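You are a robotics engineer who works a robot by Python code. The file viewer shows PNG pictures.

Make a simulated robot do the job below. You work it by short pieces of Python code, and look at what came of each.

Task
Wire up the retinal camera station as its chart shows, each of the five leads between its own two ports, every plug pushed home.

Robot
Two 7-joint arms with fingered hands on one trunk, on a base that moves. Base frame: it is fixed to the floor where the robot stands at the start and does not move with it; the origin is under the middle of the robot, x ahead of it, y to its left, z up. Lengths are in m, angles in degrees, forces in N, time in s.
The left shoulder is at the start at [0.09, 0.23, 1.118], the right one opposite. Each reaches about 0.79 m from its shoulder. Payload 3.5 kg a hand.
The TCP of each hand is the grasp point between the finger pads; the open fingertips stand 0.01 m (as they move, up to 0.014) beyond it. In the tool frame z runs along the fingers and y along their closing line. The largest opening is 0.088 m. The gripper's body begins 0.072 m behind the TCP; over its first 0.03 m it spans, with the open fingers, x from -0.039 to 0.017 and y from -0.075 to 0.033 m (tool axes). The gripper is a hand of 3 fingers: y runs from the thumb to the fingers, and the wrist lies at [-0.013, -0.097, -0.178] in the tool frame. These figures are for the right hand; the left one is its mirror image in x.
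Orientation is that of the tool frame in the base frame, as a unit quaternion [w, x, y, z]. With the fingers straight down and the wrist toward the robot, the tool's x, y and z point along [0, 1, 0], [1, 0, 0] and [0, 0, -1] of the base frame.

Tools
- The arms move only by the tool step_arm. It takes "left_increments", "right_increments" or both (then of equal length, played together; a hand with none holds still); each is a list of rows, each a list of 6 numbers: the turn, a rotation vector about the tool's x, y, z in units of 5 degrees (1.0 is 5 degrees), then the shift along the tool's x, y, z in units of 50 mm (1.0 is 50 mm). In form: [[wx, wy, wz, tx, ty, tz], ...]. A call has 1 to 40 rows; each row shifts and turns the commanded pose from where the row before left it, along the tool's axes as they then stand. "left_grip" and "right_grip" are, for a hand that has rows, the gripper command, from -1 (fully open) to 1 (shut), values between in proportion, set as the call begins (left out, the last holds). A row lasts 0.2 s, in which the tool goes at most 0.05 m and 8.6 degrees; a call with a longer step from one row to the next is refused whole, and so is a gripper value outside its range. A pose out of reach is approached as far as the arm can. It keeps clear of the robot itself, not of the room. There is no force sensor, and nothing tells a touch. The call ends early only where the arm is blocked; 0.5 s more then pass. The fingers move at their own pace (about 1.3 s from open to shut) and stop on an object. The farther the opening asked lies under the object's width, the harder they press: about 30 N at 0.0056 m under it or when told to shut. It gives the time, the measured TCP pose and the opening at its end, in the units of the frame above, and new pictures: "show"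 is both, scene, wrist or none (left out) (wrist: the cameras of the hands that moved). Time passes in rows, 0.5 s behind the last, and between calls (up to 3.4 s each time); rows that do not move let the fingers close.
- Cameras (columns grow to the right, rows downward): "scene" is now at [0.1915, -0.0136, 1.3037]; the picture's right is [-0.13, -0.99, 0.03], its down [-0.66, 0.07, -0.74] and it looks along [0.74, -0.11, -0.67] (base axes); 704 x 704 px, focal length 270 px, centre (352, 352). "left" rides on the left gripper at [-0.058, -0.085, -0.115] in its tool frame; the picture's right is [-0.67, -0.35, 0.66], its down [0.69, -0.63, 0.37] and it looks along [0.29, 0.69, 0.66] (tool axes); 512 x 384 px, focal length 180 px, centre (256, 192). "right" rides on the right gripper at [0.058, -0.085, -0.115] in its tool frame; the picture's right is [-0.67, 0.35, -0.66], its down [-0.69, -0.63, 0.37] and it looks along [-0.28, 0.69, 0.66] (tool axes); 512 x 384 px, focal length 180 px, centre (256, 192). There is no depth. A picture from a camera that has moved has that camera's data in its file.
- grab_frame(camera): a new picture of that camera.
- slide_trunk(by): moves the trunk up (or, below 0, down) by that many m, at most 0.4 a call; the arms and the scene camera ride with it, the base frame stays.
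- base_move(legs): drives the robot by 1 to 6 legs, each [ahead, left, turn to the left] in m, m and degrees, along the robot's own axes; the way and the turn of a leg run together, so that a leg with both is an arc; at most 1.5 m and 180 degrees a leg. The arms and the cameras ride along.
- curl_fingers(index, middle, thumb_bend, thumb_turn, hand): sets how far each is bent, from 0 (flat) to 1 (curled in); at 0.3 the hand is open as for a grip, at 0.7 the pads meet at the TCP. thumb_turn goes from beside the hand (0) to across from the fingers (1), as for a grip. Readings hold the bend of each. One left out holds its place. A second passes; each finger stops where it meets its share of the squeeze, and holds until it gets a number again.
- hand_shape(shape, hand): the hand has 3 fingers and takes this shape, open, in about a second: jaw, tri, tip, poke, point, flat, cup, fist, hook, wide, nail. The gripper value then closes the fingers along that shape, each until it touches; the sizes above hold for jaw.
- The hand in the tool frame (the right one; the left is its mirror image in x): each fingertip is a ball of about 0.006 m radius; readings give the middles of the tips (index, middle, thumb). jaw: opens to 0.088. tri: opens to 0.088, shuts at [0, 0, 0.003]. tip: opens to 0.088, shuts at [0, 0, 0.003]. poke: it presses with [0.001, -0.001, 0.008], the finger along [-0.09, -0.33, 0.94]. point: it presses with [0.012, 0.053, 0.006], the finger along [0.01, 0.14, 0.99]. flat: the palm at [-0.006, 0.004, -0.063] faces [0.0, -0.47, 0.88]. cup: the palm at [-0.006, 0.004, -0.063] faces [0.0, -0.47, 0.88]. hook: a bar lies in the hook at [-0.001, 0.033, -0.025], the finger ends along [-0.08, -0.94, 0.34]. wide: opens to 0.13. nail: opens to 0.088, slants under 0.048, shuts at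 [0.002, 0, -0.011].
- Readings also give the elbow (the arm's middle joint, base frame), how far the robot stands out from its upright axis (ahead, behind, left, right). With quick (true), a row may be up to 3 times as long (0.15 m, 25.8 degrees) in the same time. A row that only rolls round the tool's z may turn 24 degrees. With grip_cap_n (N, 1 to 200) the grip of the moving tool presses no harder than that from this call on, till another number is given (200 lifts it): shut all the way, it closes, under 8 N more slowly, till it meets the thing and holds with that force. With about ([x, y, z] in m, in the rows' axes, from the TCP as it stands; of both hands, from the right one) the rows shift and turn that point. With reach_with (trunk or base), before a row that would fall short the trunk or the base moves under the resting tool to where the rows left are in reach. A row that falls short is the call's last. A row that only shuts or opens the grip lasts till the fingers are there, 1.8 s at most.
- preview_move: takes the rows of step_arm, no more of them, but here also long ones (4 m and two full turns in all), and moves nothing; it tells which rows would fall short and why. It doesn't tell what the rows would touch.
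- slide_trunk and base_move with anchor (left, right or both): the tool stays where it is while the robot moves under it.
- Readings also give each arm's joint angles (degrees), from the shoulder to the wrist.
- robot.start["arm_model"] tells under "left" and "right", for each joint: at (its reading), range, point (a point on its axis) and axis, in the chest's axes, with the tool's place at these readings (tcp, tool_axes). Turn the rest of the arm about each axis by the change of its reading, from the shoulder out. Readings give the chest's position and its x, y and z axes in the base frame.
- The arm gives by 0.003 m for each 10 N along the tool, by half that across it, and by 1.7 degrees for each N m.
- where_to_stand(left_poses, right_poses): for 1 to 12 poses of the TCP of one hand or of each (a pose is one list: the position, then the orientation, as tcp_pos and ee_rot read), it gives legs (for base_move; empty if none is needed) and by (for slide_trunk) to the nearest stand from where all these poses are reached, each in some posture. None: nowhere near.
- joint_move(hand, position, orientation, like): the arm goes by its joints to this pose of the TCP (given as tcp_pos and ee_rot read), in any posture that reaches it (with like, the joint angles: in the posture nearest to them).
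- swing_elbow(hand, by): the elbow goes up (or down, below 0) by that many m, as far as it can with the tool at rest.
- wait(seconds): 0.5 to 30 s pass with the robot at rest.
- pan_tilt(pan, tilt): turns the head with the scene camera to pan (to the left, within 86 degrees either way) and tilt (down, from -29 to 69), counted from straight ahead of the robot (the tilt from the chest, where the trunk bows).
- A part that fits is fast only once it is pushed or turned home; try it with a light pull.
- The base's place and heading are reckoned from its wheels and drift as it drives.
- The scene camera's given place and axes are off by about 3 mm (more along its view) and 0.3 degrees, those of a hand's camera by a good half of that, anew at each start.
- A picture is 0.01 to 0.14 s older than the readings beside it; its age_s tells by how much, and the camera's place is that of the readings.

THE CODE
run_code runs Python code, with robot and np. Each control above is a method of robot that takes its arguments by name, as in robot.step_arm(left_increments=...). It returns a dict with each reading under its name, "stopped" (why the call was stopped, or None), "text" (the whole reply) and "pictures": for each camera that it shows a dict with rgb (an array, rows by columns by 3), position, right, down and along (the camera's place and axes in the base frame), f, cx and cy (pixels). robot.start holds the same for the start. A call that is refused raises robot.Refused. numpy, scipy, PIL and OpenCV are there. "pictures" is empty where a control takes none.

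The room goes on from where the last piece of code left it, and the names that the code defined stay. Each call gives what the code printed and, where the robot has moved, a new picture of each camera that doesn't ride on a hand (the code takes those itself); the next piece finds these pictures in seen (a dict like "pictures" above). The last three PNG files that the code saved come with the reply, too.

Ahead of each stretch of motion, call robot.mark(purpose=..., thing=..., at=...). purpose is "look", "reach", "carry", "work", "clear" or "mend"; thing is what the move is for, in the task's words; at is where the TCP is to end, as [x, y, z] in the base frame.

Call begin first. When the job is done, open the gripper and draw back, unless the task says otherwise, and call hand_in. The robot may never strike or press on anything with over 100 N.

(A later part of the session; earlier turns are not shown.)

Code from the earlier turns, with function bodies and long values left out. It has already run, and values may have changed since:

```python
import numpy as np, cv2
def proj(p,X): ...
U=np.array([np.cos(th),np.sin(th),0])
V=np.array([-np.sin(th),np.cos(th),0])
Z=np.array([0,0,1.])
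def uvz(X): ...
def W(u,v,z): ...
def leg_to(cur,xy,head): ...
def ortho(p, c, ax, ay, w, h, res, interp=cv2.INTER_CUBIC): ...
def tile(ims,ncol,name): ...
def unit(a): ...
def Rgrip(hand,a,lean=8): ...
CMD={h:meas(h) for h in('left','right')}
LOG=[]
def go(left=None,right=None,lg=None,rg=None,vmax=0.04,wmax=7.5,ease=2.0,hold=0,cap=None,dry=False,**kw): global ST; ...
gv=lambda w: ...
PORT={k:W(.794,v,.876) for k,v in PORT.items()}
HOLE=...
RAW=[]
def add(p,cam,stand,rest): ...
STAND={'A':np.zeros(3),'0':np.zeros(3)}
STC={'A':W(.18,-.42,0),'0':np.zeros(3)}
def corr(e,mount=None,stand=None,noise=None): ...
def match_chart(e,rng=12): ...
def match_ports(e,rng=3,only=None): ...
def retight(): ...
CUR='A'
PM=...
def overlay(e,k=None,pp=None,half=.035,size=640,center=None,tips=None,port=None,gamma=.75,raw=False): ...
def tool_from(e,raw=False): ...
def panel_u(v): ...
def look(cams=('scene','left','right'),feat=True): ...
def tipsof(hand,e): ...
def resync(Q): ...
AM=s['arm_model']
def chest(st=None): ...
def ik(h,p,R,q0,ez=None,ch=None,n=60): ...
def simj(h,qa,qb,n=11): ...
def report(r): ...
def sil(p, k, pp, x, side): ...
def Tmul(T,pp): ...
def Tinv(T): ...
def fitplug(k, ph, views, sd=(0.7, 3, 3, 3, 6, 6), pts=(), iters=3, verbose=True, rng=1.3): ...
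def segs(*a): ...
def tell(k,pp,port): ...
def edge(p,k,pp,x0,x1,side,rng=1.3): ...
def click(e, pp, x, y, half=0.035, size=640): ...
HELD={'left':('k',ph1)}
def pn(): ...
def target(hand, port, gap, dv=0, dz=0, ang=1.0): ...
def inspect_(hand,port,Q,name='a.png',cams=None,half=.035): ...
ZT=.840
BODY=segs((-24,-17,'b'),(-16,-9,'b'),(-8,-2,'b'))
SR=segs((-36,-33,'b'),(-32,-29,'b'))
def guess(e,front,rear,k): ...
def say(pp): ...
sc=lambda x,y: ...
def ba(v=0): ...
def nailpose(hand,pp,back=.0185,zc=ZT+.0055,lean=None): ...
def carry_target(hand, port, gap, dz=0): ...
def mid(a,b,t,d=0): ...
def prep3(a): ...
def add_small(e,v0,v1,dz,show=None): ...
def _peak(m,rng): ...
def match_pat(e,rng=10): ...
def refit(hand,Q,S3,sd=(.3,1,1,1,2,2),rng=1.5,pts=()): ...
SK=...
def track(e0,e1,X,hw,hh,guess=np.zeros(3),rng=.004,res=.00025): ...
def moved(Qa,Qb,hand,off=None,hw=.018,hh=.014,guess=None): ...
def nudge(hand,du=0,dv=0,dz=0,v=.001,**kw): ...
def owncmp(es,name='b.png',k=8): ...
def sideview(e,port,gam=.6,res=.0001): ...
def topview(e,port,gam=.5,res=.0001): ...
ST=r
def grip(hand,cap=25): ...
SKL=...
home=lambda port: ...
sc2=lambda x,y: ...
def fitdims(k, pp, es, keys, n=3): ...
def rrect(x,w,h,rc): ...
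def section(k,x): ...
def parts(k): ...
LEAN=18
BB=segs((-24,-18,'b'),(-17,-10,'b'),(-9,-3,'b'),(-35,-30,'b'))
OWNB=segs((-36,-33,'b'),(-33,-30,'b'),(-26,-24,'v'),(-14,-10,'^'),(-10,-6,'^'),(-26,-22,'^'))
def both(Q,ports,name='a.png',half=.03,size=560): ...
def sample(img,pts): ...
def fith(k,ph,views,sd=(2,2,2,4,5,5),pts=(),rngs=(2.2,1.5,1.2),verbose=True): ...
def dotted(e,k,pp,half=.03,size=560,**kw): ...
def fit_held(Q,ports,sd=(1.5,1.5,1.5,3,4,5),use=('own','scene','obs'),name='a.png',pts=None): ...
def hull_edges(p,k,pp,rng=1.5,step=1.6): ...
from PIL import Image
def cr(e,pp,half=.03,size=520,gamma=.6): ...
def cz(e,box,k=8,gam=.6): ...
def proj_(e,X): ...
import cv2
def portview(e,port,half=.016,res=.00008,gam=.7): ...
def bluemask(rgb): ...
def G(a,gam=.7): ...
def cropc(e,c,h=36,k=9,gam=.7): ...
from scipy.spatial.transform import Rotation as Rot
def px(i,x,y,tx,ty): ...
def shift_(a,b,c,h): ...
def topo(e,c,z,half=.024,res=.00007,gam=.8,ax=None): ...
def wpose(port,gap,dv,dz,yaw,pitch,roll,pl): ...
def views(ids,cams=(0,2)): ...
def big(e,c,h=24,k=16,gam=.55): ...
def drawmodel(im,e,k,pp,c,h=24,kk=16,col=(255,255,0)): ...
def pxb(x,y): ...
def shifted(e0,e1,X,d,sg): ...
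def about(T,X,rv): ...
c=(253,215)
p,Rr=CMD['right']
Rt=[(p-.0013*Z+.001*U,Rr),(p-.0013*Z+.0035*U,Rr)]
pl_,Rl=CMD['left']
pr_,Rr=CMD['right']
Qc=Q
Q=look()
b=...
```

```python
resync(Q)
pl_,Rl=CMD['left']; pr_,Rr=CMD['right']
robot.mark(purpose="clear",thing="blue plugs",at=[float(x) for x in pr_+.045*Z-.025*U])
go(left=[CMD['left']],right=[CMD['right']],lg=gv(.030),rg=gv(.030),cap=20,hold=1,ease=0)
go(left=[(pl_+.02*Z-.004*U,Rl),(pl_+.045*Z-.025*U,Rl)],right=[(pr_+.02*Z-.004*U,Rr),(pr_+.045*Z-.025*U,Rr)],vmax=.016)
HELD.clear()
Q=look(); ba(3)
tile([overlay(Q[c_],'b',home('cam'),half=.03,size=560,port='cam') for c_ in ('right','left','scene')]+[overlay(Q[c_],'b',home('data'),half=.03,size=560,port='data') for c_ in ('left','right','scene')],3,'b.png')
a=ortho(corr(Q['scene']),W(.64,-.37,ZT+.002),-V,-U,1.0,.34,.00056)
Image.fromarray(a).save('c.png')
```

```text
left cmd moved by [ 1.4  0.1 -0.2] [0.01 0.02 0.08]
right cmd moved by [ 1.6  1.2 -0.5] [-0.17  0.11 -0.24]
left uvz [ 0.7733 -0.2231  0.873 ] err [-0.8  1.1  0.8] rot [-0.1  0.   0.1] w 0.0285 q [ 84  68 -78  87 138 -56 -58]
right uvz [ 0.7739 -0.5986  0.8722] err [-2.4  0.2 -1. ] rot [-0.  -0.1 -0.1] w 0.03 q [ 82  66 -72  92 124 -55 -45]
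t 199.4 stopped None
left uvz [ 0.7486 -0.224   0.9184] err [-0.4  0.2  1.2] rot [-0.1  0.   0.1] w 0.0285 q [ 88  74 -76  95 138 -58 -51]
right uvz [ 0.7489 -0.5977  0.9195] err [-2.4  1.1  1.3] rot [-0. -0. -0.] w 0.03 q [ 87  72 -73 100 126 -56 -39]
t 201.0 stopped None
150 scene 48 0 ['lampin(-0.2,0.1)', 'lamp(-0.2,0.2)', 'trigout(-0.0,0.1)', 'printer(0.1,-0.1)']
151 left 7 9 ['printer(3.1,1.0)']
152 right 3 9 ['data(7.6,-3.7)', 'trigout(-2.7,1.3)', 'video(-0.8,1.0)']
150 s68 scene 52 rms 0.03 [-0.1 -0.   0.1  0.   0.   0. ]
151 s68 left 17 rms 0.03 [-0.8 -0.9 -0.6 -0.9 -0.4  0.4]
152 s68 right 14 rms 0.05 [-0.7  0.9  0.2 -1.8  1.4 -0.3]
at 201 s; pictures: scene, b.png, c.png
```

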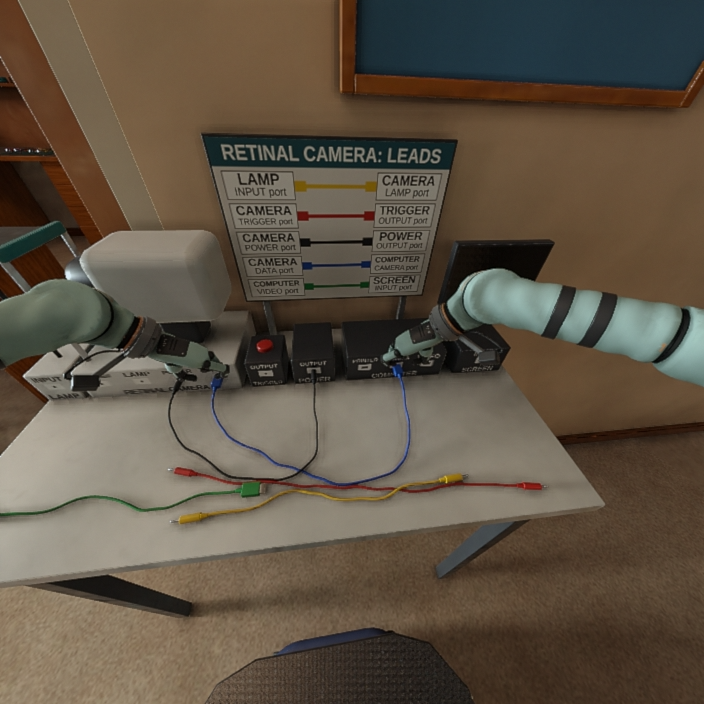

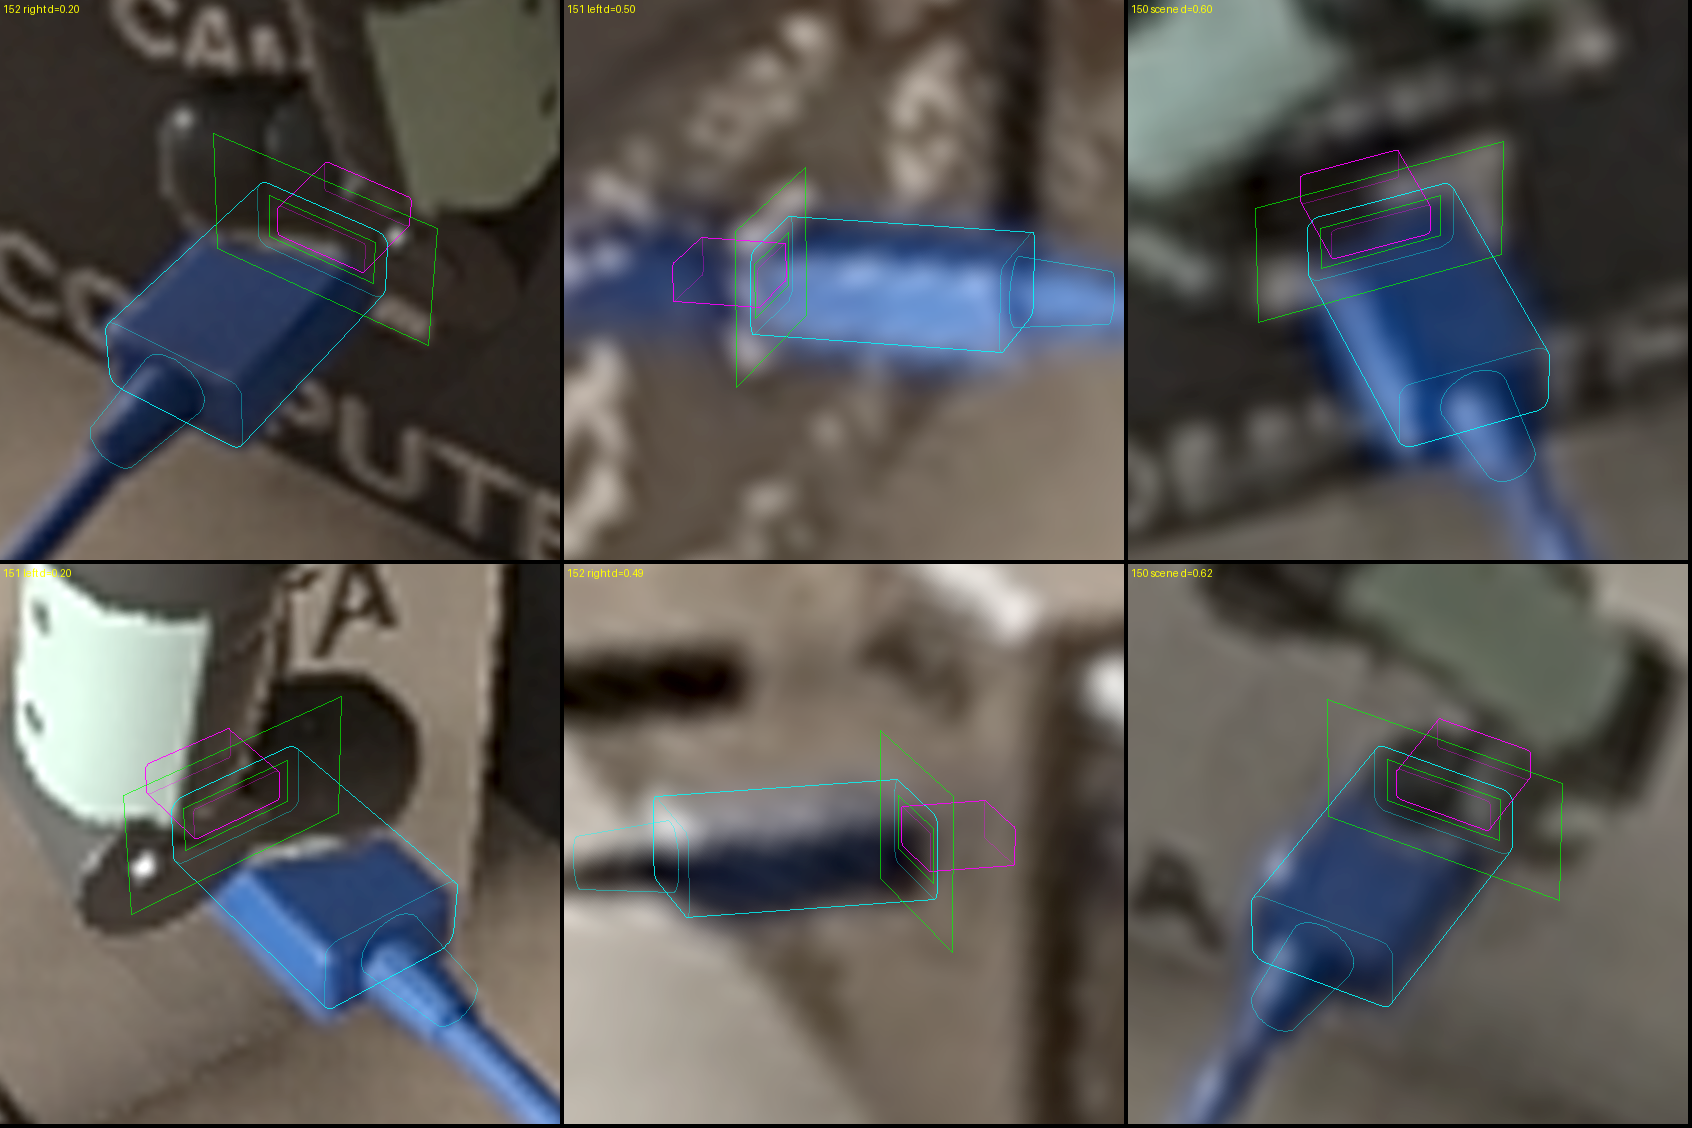

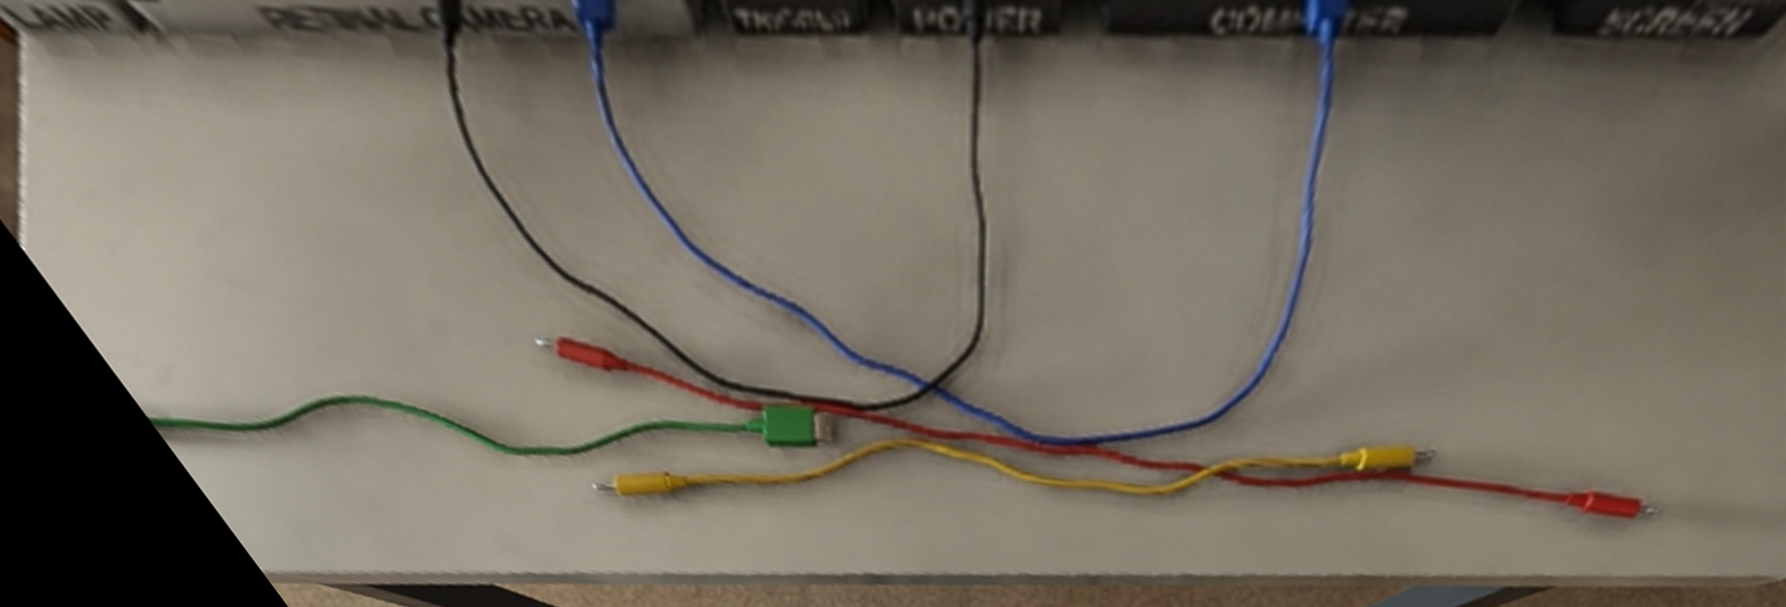

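```python
def fromortho(x,y,z):
    X=W(.64,-.37,ZT+.002)+(x-893)*.00056*(-V)+(y-303.5)*.00056*(-U)
    return proj(corr(Q['scene']),X)
e=Q['scene']
LO={}
for nm,k,f,r in (('yL','y',(615,486),(668,484)),('yR','y',(1414,457),(1360,460)),('rL','r',(558,346),(606,358)),('rR','r',(1640,508),(1590,502)),('gR','g',(814,427),(765,426))):
    pp_=guess(e,fromortho(*f,0),fromortho(*r,0),k); LO[nm]=pp_; print(nm,end=' '); say(pp_)
print(AM['left']['range'],AM['right']['range'])
pc,Rc=chest(); print(uvz(pc))
def reach(h,T,du,dv,dz=0,q0=None):
    ch=(pc+du*U+dv*V+dz*Z,Rc); rg=np.array(AM[h]['range']); best=None
    q0=q0 if q0 is not None else ST[h+'_joint angles']
    for ez in (1.0,1.04,1.08,1.12,1.16):
        q,err=ik(h,T[0],T[1],q0,ez=ez+dz,ch=ch)
        if err>.002: continue
        m=min(np.minimum(q-rg[:,0],rg[:,1]-q).min(),90-q[1])
        if best is None or m>best[0]: best=(m,ez,q)
    return 'none' if best is None else 'm%.0f ez%.2f %s'%(best[0],best[1],np.round(best[2]).astype(int).tolist())
def ins(h,port): 
    R=Rgrip(h,U,LEAN); return (PORT[port]-.018*U-R@np.array([.002 if h=='right' else -.002,0,-.0113]),R)
for bu in (.14,.10):
    du=bu-.18
    print('base u',bu)
    for nm,h,bv in (('yL','left',-.43),('yR','right',-.43),('rL','left',-.15),('rL','left',-.3),('gR','right',-.15)):
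        print(' ',nm,bv,reach(h,nailpose(h,LO[nm]),du,bv+.43))
    for port,h,bv in (('lampin','left',-.15),('lamp','right',-.15),('lamp','right',-.08),('trig','left',-.15),('trig','left',-.3),('trigout','right',-.15),('trigout','right',-.3),('video','left',-.70),('screen','right',-.70)):
        print(' ',port,bv,reach(h,ins(h,port),du,bv+.43))
```

```text
yL front [ 0.5366 -0.2168  0.8455] heading 92.2 pitch 0.0 roll 0.0
yR front [ 0.5527 -0.659   0.8455] heading -86.8 pitch 0.0 roll 0.0
rL front [ 0.6147 -0.1839  0.845 ] heading 76.0 pitch 0.0 roll 0.0
rR front [ 0.5245 -0.786   0.845 ] heading -96.8 pitch 0.0 roll 0.0
gR front [ 0.5696 -0.3264  0.845 ] heading -91.2 pitch 0.0 roll 0.0
[[-66.0, 170.0], [-23.0, 147.0], [-147.0, 147.0], [2.0, 144.0], [-164.0, 164.0], [-164.0, 164.0], [-172.0, 172.0]] [[-66.0, 170.0], [-23.0, 147.0], [-147.0, 147.0], [2.0, 144.0], [-164.0, 164.0], [-164.0, 164.0], [-172.0, 172.0]]
[ 0.2238 -0.4263  1.0934]
base u 0.14
  yL -0.43 m0 ez1.00 [63, 57, -66, 144, 90, -147, 143]
  yR -0.43 m-0 ez1.00 [53, 65, -57, 144, 75, -130, 119]
  rL -0.15 m42 ez1.08 [99, 19, -88, 102, 84, -113, 124]
  rL -0.3 m19 ez1.00 [72, 44, -68, 125, 74, -124, 111]
  gR -0.15 m7 ez1.00 [66, 53, -66, 137, 88, -144, 139]
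  lampin -0.15 m39 ez1.00 [64, 51, -33, 73, 118, -86, -49]
  lamp -0.15 m49 ez1.08 [95, 27, -78, 62, 115, -51, -33]
  lamp -0.08 m55 ez1.04 [83, 35, -61, 71, 107, -63, -32]
  trig -0.15 m45 ez1.00 [69, 45, -40, 76, 111, -80, -41]
  trig -0.3 m37 ez1.00 [61, 53, -27, 67, 123, -93, -56]
  trigout -0.15 m41 ez1.00 [65, 49, -37, 77, 114, -81, -43]
  trigout -0.3 m56 ez1.00 [75, 33, -45, 73, 100, -75, -30]
  video -0.7 m55 ez1.00 [75, 32, -45, 72, 101, -75, -31]
  screen -0.7 m47 ez1.00 [70, 43, -42, 78, 107, -77, -36]
base u 0.1
  yL -0.43 m8 ez1.00 [63, 57, -63, 136, 83, -138, 129]
  yR -0.43 m8 ez1.00 [55, 63, -54, 136, 72, -123, 110]
  rL -0.15 m43 ez1.08 [99, 20, -87, 94, 80, -106, 114]
  rL -0.3 m27 ez1.00 [72, 43, -66, 117, 70, -117, 101]
  gR -0.15 m15 ez1.00 [66, 52, -63, 129, 82, -135, 126]
  lampin -0.15 m49 ez1.00 [69, 41, -27, 56, 114, -93, -54]
  lamp -0.15 m38 ez1.04 [89, 15, -51, 41, 104, -68, -42]
  lamp -0.08 m51 ez1.04 [86, 28, -57, 54, 111, -67, -42]
  trig -0.15 m54 ez1.00 [72, 36, -34, 60, 109, -86, -48]
  trig -0.3 m46 ez1.00 [68, 41, -15, 48, 113, -103, -60]
  trigout -0.15 m49 ez1.00 [70, 41, -32, 62, 112, -87, -49]
  trigout -0.3 m51 ez1.04 [84, 32, -57, 57, 113, -67, -43]
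  video -0.7 m51 ez1.04 [85, 30, -57, 55, 113, -68, -44]
  screen -0.7 m55 ez1.00 [73, 35, -36, 62, 107, -82, -44]
at 201 s; pictures: none, as the robot has not moved
```

```python
print(STAND,STC,CUR)
cur=ST['robot x, y, heading']; print(cur, uvz(np.array([cur[0],cur[1],0])))
leg=leg_to(cur,W(.10,-.43,0),7.7); print(leg)
robot.mark(purpose="reach",thing="yellow lead's plugs",at=[float(x) for x in nailpose('left',LO['yL'])[0]])
r=robot.base_move(legs=[leg]); ST=r; LOG.append(r); print(r['stopped'],r['robot x, y, heading'])
```

```text
{'A': array([0., 0., 0.]), '0': array([-0.7238, -2.7025,  1.5593])} {'A': array([ 0.2347, -0.3921,  0.    ]), '0': array([0., 0., 0.])} A
[0.2394, -0.397, 8.1] [ 0.184  -0.4255  0.    ]
[-0.08406424078138122, -0.004209972757005763, -0.39999999999999947]
None [0.1603, -0.4139, 7.7]
at 203 s; pictures: scene
```

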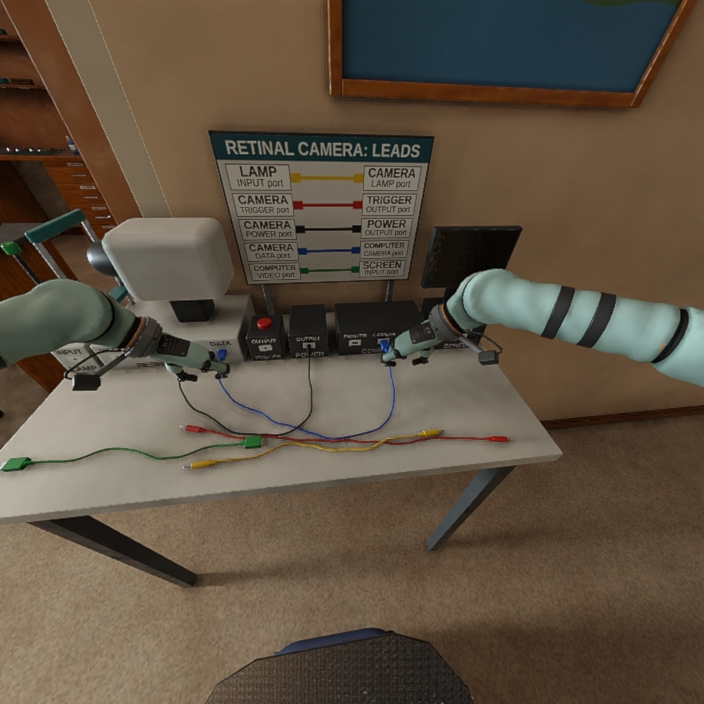

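```python
for e in RAW[108:]:
    for k in ('data','cam','power','powout'): e['obs'].pop(k,None)
USED={'data','cam','power','powout'}
def look(cams=('scene','left','right'),feat=True,r1=6,r2=1.5):
    o={};rest='s%d'%len(LOG)
    for c in cams:
        e=add(robot.grab_frame(camera=c)['pictures'][c],c,CUR,rest);e['st']=ST;o[c]=e
        if feat: print(e['id'],c,match_chart(e,r1),match_pat(e),match_ports(e,r2,only=[k for k in PORT if k not in USED]))
    retight();return o
def newstand(name):
    global CUR
    old=CUR; x,y,_=ST['robot x, y, heading']; c=np.array([x,y,0.]); s=STAND[old]
    d=Rot.from_rotvec([0,0,s[2]*1e-3]).as_matrix()@(c-STC[old])+STC[old]-c
    STAND[name]=np.array([s[0]+d[0]*1e3,s[1]+d[1]*1e3,s[2]]); STC[name]=c; CUR=name
newstand('A2')
Q=look(r1=12,r2=5); ba(3); print(STAND)
```

```text
153 scene 48 0 ['trigout(0.8,0.2)', 'printer(1.7,0.5)']
154 left 3 6 ['video(2.1,-1.2)']
155 right 0 11 ['video(1.7,0.2)']
153 s69 scene 50 rms 0.04 [-0.2  0.   0.6  0.2 -1.   0.1]
154 s69 left 10 rms 0.03 [ 1.1  0.   1.   0.3 -1.3  0.3]
155 s69 right 12 rms 0.05 [ 0.2 -0.3  0.5 -0.7 -1.   0.2]
{'A': array([0., 0., 0.]), '0': array([-0.7172, -2.7102,  1.559 ]), 'A2': array([-1.598 , -1.3289, -0.4781])}
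at 203 s; pictures: none, as the robot has not moved
```

```python
resync(Q)
tile([overlay(Q[c_],'b',home('cam'),half=.03,size=560,port='cam') for c_ in ('right','left','scene')]+[overlay(Q[c_],'b',home('data'),half=.03,size=560,port='data') for c_ in ('left','right','scene')],3,'b.png')
gL=nailpose('left',LO['yL'],back=.017); gR=nailpose('right',LO['yR'],back=.017)
hL=(gL[0]+.028*Z,gL[1]); hR=(gR[0]+.028*Z,gR[1])
go(left=[hL],right=[hR],dry=True)
print(np.round(uvz(hL[0]),3),np.round(uvz(hR[0]),3))
```

```text
left cmd moved by [-83.2 -10.3   0.1] [ 0.12  0.24 -0.51]
right cmd moved by [-87.2  -8.9   1.6] [-0.04  0.13 -0.43]
15 every row is in reach
left fingertips at the last pose, as now bent (base frame): [[0.585, -0.154, 0.872], [0.561, -0.16, 0.903], [0.543, -0.162, 0.873]]
right fingertips at the last pose, as now bent (base frame): [[0.654, -0.558, 0.872], [0.63, -0.561, 0.903], [0.611, -0.565, 0.874]]
[ 0.537 -0.228  0.863] [ 0.552 -0.647  0.863]
at 203 s; pictures: scene, b.png
```

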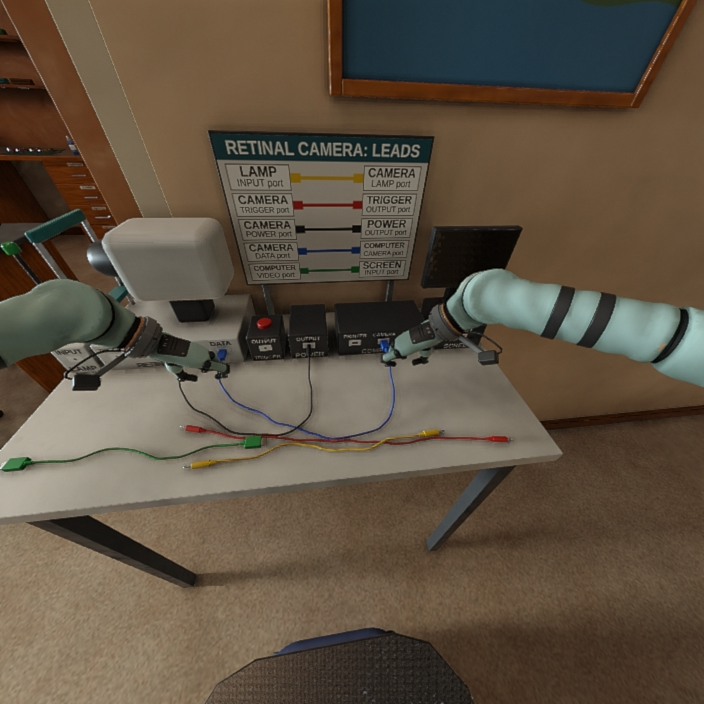

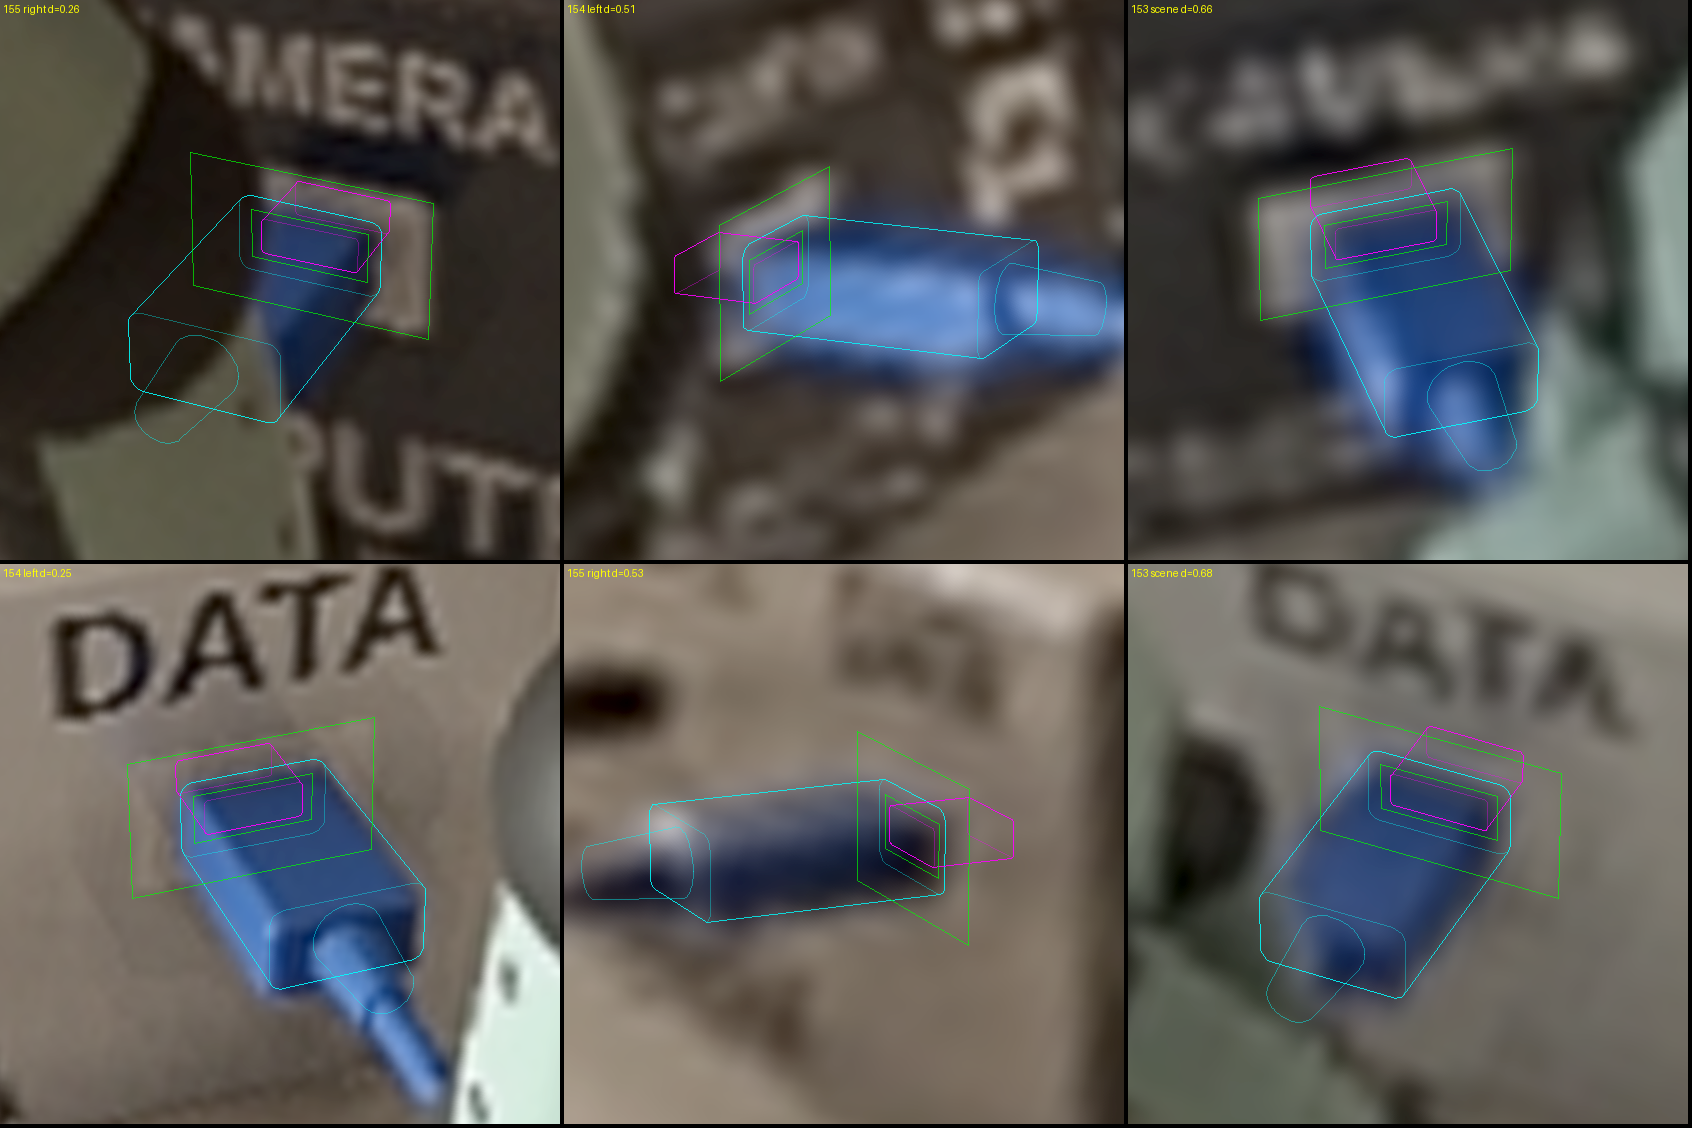

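```python
robot.mark(purpose="reach",thing="yellow lead's plugs",at=[float(x) for x in hL[0]])
go(left=[hL],right=[hR],lg=gv(.022),rg=gv(.022))
Q=look(); ba(3); resync(Q)
print(BODY,SR,BB,OWNB,SK,SKL)
print(PM['y'],PM['r'],PM['g'],HOLE)
tile([overlay(Q['left'],'y',LO['yL'],half=.035,size=600,tips=tipsof('left',Q['left']) if False else None),overlay(Q['right'],'y',LO['yR'],half=.035,size=600),overlay(Q['scene'],'y',LO['yL'],half=.035,size=600),overlay(Q['scene'],'y',LO['yR'],half=.035,size=600)],2,'a.png')
```

```text
left uvz [ 0.5365 -0.228   0.864 ] err [-0.5  0.4  0.6] rot [-0.  -0.1  0. ] w 0.0216 q [  99   66  -97  139   82 -111  133]
right uvz [ 0.551  -0.6477  0.8625] err [-1.  -0.3 -0.9] rot [ 0.3 -0.3  0.2] w 0.0218 q [  88   72  -87  138   75 -107  118]
t 206.0 stopped None
156 scene 48 0 ['lampin(1.4,-1.1)', 'trig(1.1,-1.0)', 'lamp(0.8,-1.1)', 'trigout(0.0,-1.0)', 'printer(-0.3,-1.2)', 'video(-0.8,-0.9)', 'screen(-1.3,-1.0)']
157 left 0 23 ['trigout(0.2,0.2)']
158 right 10 31 ['printer(-1.5,-1.1)', 'video(-2.2,-1.1)']
156 s70 scene 55 rms 0.04 [ 0.6  0.1 -0.2 -0.1 -0.1  0. ]
157 s70 left 24 rms 0.03 [ 0.  -0.3 -0.2 -0.4  0.3 -0.3]
158 s70 right 43 rms 0.04 [ 0.3  1.   0.6  0.5 -0.5  1. ]
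left cmd moved by [ 0.6 -1.5 -0.5] [-0.27 -0.12 -0.03]
right cmd moved by [ 0.7 -0.5 -0.9] [ 0.41 -0.23  0.3 ]
[(-24, -17, 1), (-24, -17, -1), (-16, -9, 1), (-16, -9, -1), (-8, -2, 1), (-8, -2, -1)] [(-36, -33, 1), (-36, -33, -1), (-32, -29, 1), (-32, -29, -1)] [(-24, -18, 1), (-24, -18, -1), (-17, -10, 1), (-17, -10, -1), (-9, -3, 1), (-9, -3, -1), (-35, -30, 1), (-35, -30, -1)] [(-36, -33, 1), (-36, -33, -1), (-33, -30, 1), (-33, -30, -1), (-26, -24, -1), (-14, -10, 1), (-10, -6, 1), (-26, -22, 1)] {'own': [(-36, -33, 1), (-36, -33, -1), (-32, -29, -1), (-26, -23, -1), (-15, -11, 1), (-11, -7, 1)], 'scene': [(-36, -31, 1), (-36, -31, -1), (-27, -24, 1), (-27, -24, -1)], 'obs': [(-36, -31, 1), (-36, -31, -1), (-6, -1, -1)]} {'own': [(-36, -33, -1), (-32, -29, -1), (-26, -23, -1), (-15, -11, 1), (-11, -7, 1), (-7, -3, 1)], 'scene': [(-36, -31, 1), (-36, -31, -1)], 'obs': [(-36, -31, 1), (-36, -31, -1), (-5, -1, -1)]}
{'kind': 'cyl', 'L': 0.028, 'r': 0.0055, 'pl': 0.014, 'pr': 0.00175} {'kind': 'cyl', 'L': 0.028, 'r': 0.005, 'pl': 0.014, 'pr': 0.00175} {'kind': 'box', 'L': 0.027, 'w': 0.02, 'h': 0.01, 'pl': 0.009, 'pw': 0.014, 'ph': 0.0045} {'lampin': (0.005,), 'trig': (0.005,), 'lamp': (0.005,), 'power': (0.007,), 'data': (0.0138, 0.006), 'trigout': (0.005,), 'powout': (0.007,), 'printer': (0.0138, 0.006), 'cam': (0.0138, 0.006), 'video': (0.0158, 0.006), 'screen': (0.0158, 0.006)}
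at 206 s; pictures: scene, a.png
```

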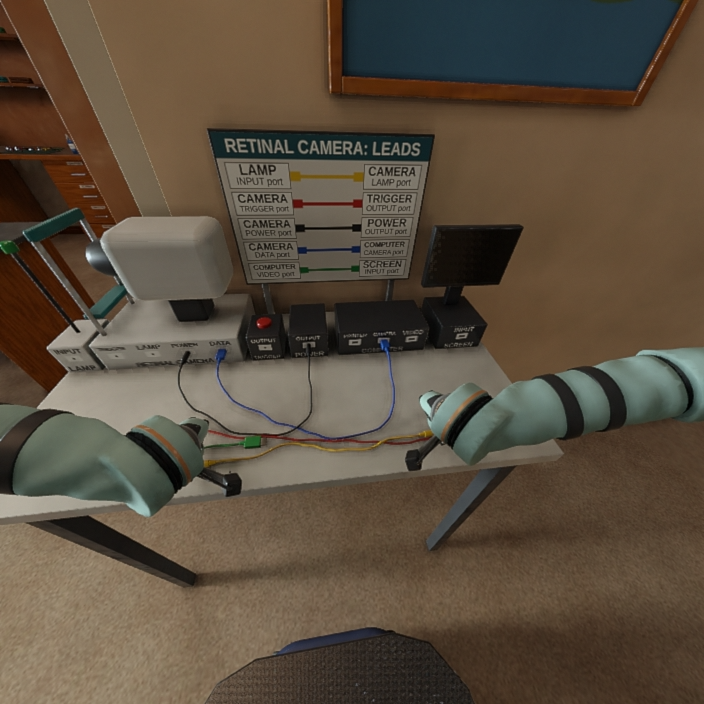

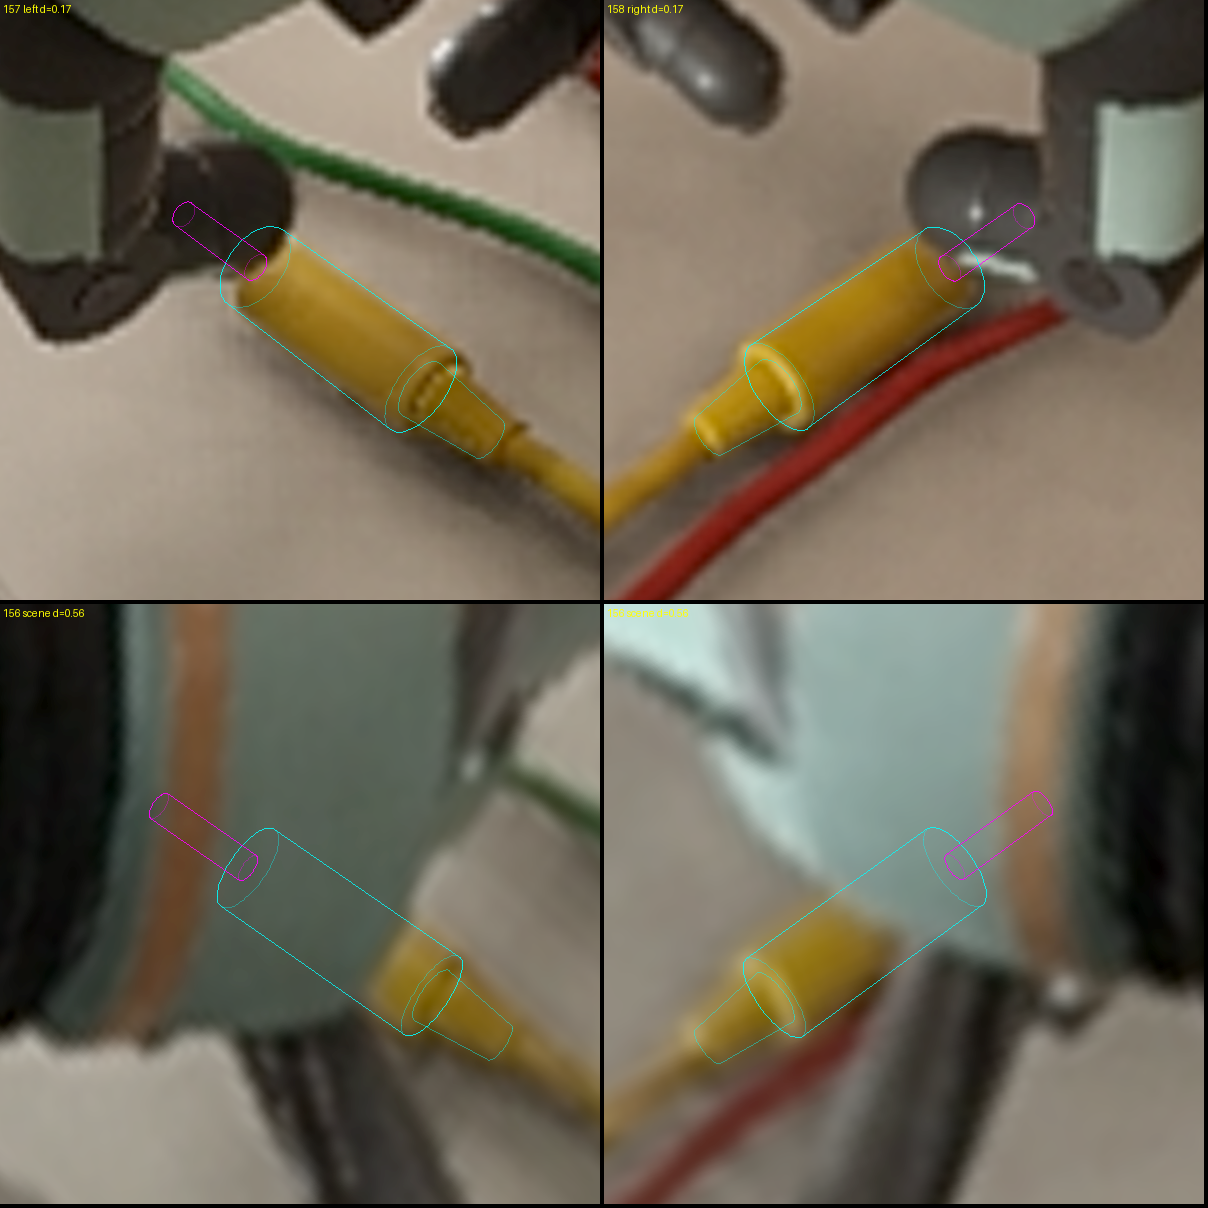

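```python
PM['y'].update(sr=.0037,sr2=.0026,cr=.0018,L=.027); PM['r'].update(sr=.0037,sr2=.0025,cr=.0018,L=.027)
LO['yL']=fitdims('y',LO['yL'],[Q['left'],RAW[102],RAW[16]],['r','sr','sr2'])
LO['yR']=fitdims('y',LO['yR'],[Q['right']],[])
def axview(e,pp,z=None,half=.036,res=.00008,gam=.8):
    a=unit(pp[1][:,0]*[1,1,0]); c=pp[0]-.012*a
    if z is not None: c=np.r_[c[:2],z]
    im=np.array(G(ortho(corr(e),c,a,np.cross(-Z,a)*1,2*half,half*1.1,res),gam)); H,Wd=im.shape[:2]
    for i in range(-12,12):
        x=int(round(Wd/2+(.012+i*.005)/res)); y=int(round(H/2+i*.005/res)); col=(255,0,255) if i==0 else (0,255,255)
        if 0<=x<Wd: im[::5,x]=col
        if 0<=y<H: im[y,::5]=col
    cv2.putText(im,str(e['id']),(4,14),0,.5,(255,255,0),1)
    return Image.fromarray(im)
tile([axview(RAW[i],LO['yL']) for i in (157,102,104,16)]+[axview(Q['right'],LO['yR']),axview(Q['right'],LO['yR'],z=ZT+.0018)],2,'b.png')
```

```text
y {'r': np.float64(5.31), 'sr': np.float64(4.08), 'sr2': np.float64(3.07)} rms 1.49
front [ 0.5363 -0.2168  0.8452] heading 94.6 pitch 0.0 roll 0.0
y {} rms 1.11
front [ 0.5548 -0.6589  0.8436] heading -86.9 pitch 0.0 roll 0.0
at 206 s; pictures: b.png
```

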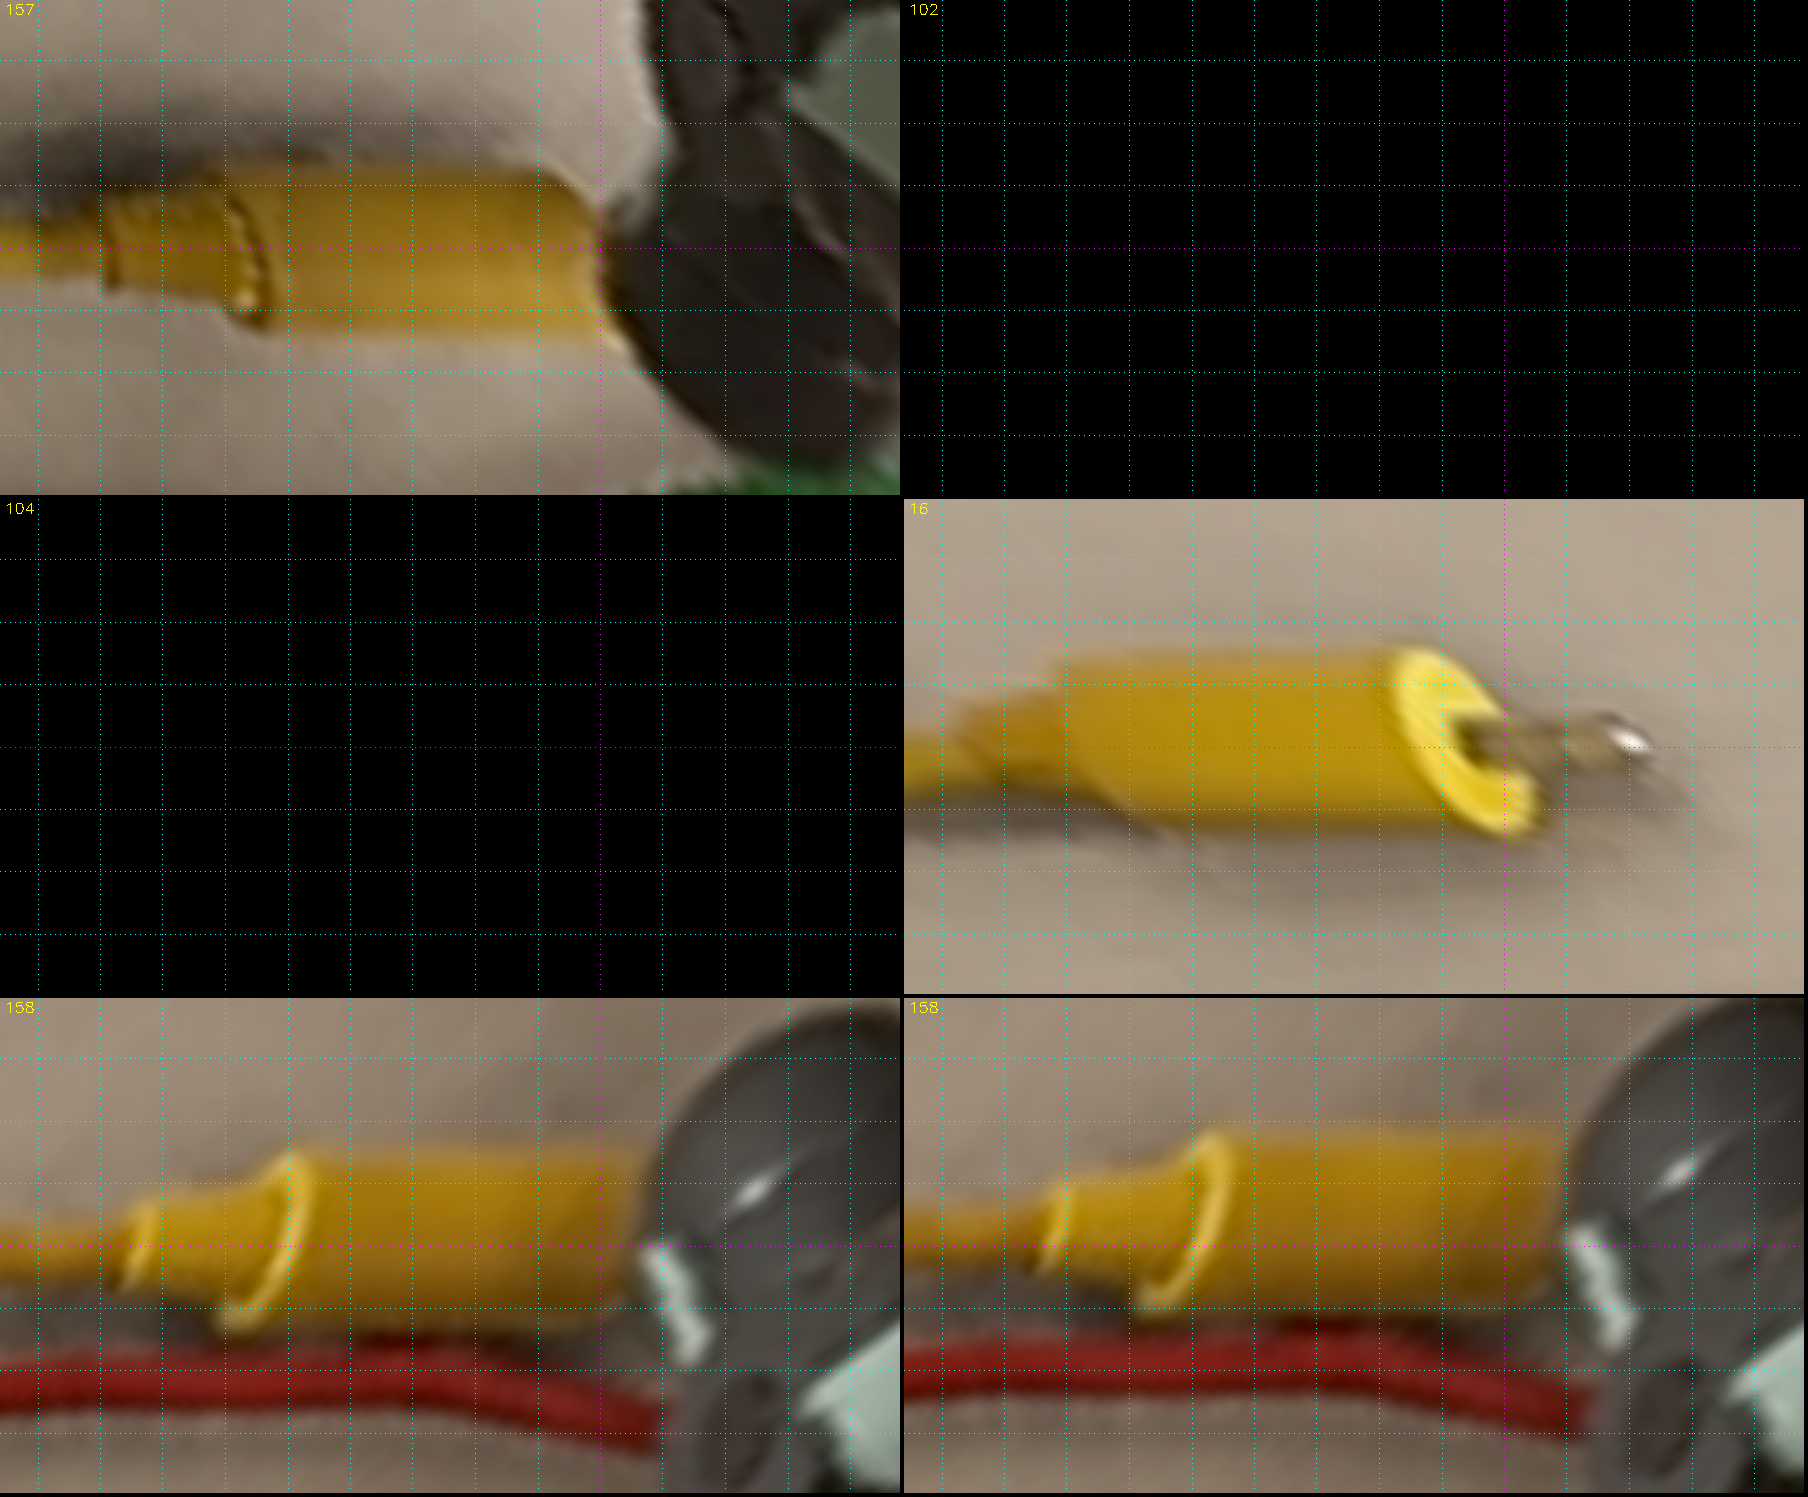

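```python
def settle(pp,e,k):
    m=PM[k]; z=ZT+(m['r'] if m['kind']=='cyl' else m['h']/2); c=corr(e)['position']; d=pp[0]-c
    return (c+d*(z-c[2])/d[2],pp[1])
PM['y'].update(r=.0053,sr=.0039,sr2=.0028,pl=.014)
LO['yL']=(LO['yL'][0]-.0023*LO['yL'][1][:,0],LO['yL'][1]); LO['yR']=settle(LO['yR'],Q['right'],'y')
say(LO['yL']); say(LO['yR'])
gL=nailpose('left',LO['yL'],back=.0175); gR=nailpose('right',LO['yR'],back=.0165)
sd_=np.cross(Z,LO['yR'][1][:,0]); print(np.round(uvz(sd_),2))
def rr(s,z): return (gR[0]+s*1e-3*sd_+(z-5.5)*1e-3*Z,gR[1])
robot.mark(purpose="reach",thing="yellow lead's plugs",at=[float(x) for x in gL[0]])
go(left=[(gL[0]+.012*Z,gL[1]),gL],right=[rr(5,18),rr(6.5,10.8),rr(12.5,10.2),rr(15,5.8)],vmax=.006)
Q=look(); ba(3)
pr=(LO['yR'][0]+.009*sd_,LO['yR'][1])
tile([overlay(Q['left'],'y',LO['yL'],half=.035,size=600),overlay(Q['right'],'y',pr,half=.035,size=600)],2,'a.png')
tile([axview(Q['left'],LO['yL']),axview(Q['right'],pr)],2,'b.png')
for h in ('left','right'):
    T=tool_from(Q[h]); print(h,np.round([uvz(T[0]+T[1]@np.array(t)) for t in ST[h+'_fingertips']],4))
```

```text
front [ 0.5364 -0.2191  0.8452] heading 94.6 pitch 0.0 roll 0.0
front [ 0.5533 -0.6574  0.8453] heading -86.9 pitch 0.0 roll 0.0
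[ 1.    0.05 -0.  ]
left uvz [ 0.5378 -0.2286  0.837 ] err [0.4 2.6 1.6] rot [-0.2 -0.1  0. ] w 0.0226 q [  96   62  -99  136   79 -112  137]
right uvz [ 0.5658 -0.6439  0.8378] err [-1.8  1.6  2.1] rot [-0.1 -0.1 -0.2] w 0.0219 q [  86   68  -88  133   71 -105  117]
t 208.0 stopped None
159 scene 48 0 ['lampin(0.7,-0.6)', 'trig(0.7,-0.4)', 'lamp(0.4,-0.6)', 'trigout(0.1,-0.4)', 'printer(0.1,-0.7)', 'video(-0.3,-0.5)', 'screen(-0.7,-0.6)']
160 left 0 19 ['trigout(1.4,-0.2)']
161 right 7 29 ['printer(-0.6,-0.2)', 'video(-0.7,-0.2)']
159 s71 scene 55 rms 0.04 [ 0.4  0.1 -0.1 -0.  -0.   0.1]
160 s71 left 20 rms 0.03 [ 0.5 -0.8  0.1 -0.1 -0.3 -1.1]
161 s71 right 38 rms 0.03 [ 0.   0.6  0.3  0.8  0.5 -0.3]
left [[ 0.5553 -0.2336  0.8465]
 [ 0.5353 -0.2349  0.8768]
 [ 0.5206 -0.2357  0.847 ]]
right [[ 0.5844 -0.6377  0.8459]
 [ 0.5653 -0.6378  0.8779]
 [ 0.5511 -0.6402  0.8487]]
at 208 s; pictures: scene, a.png, b.png
```

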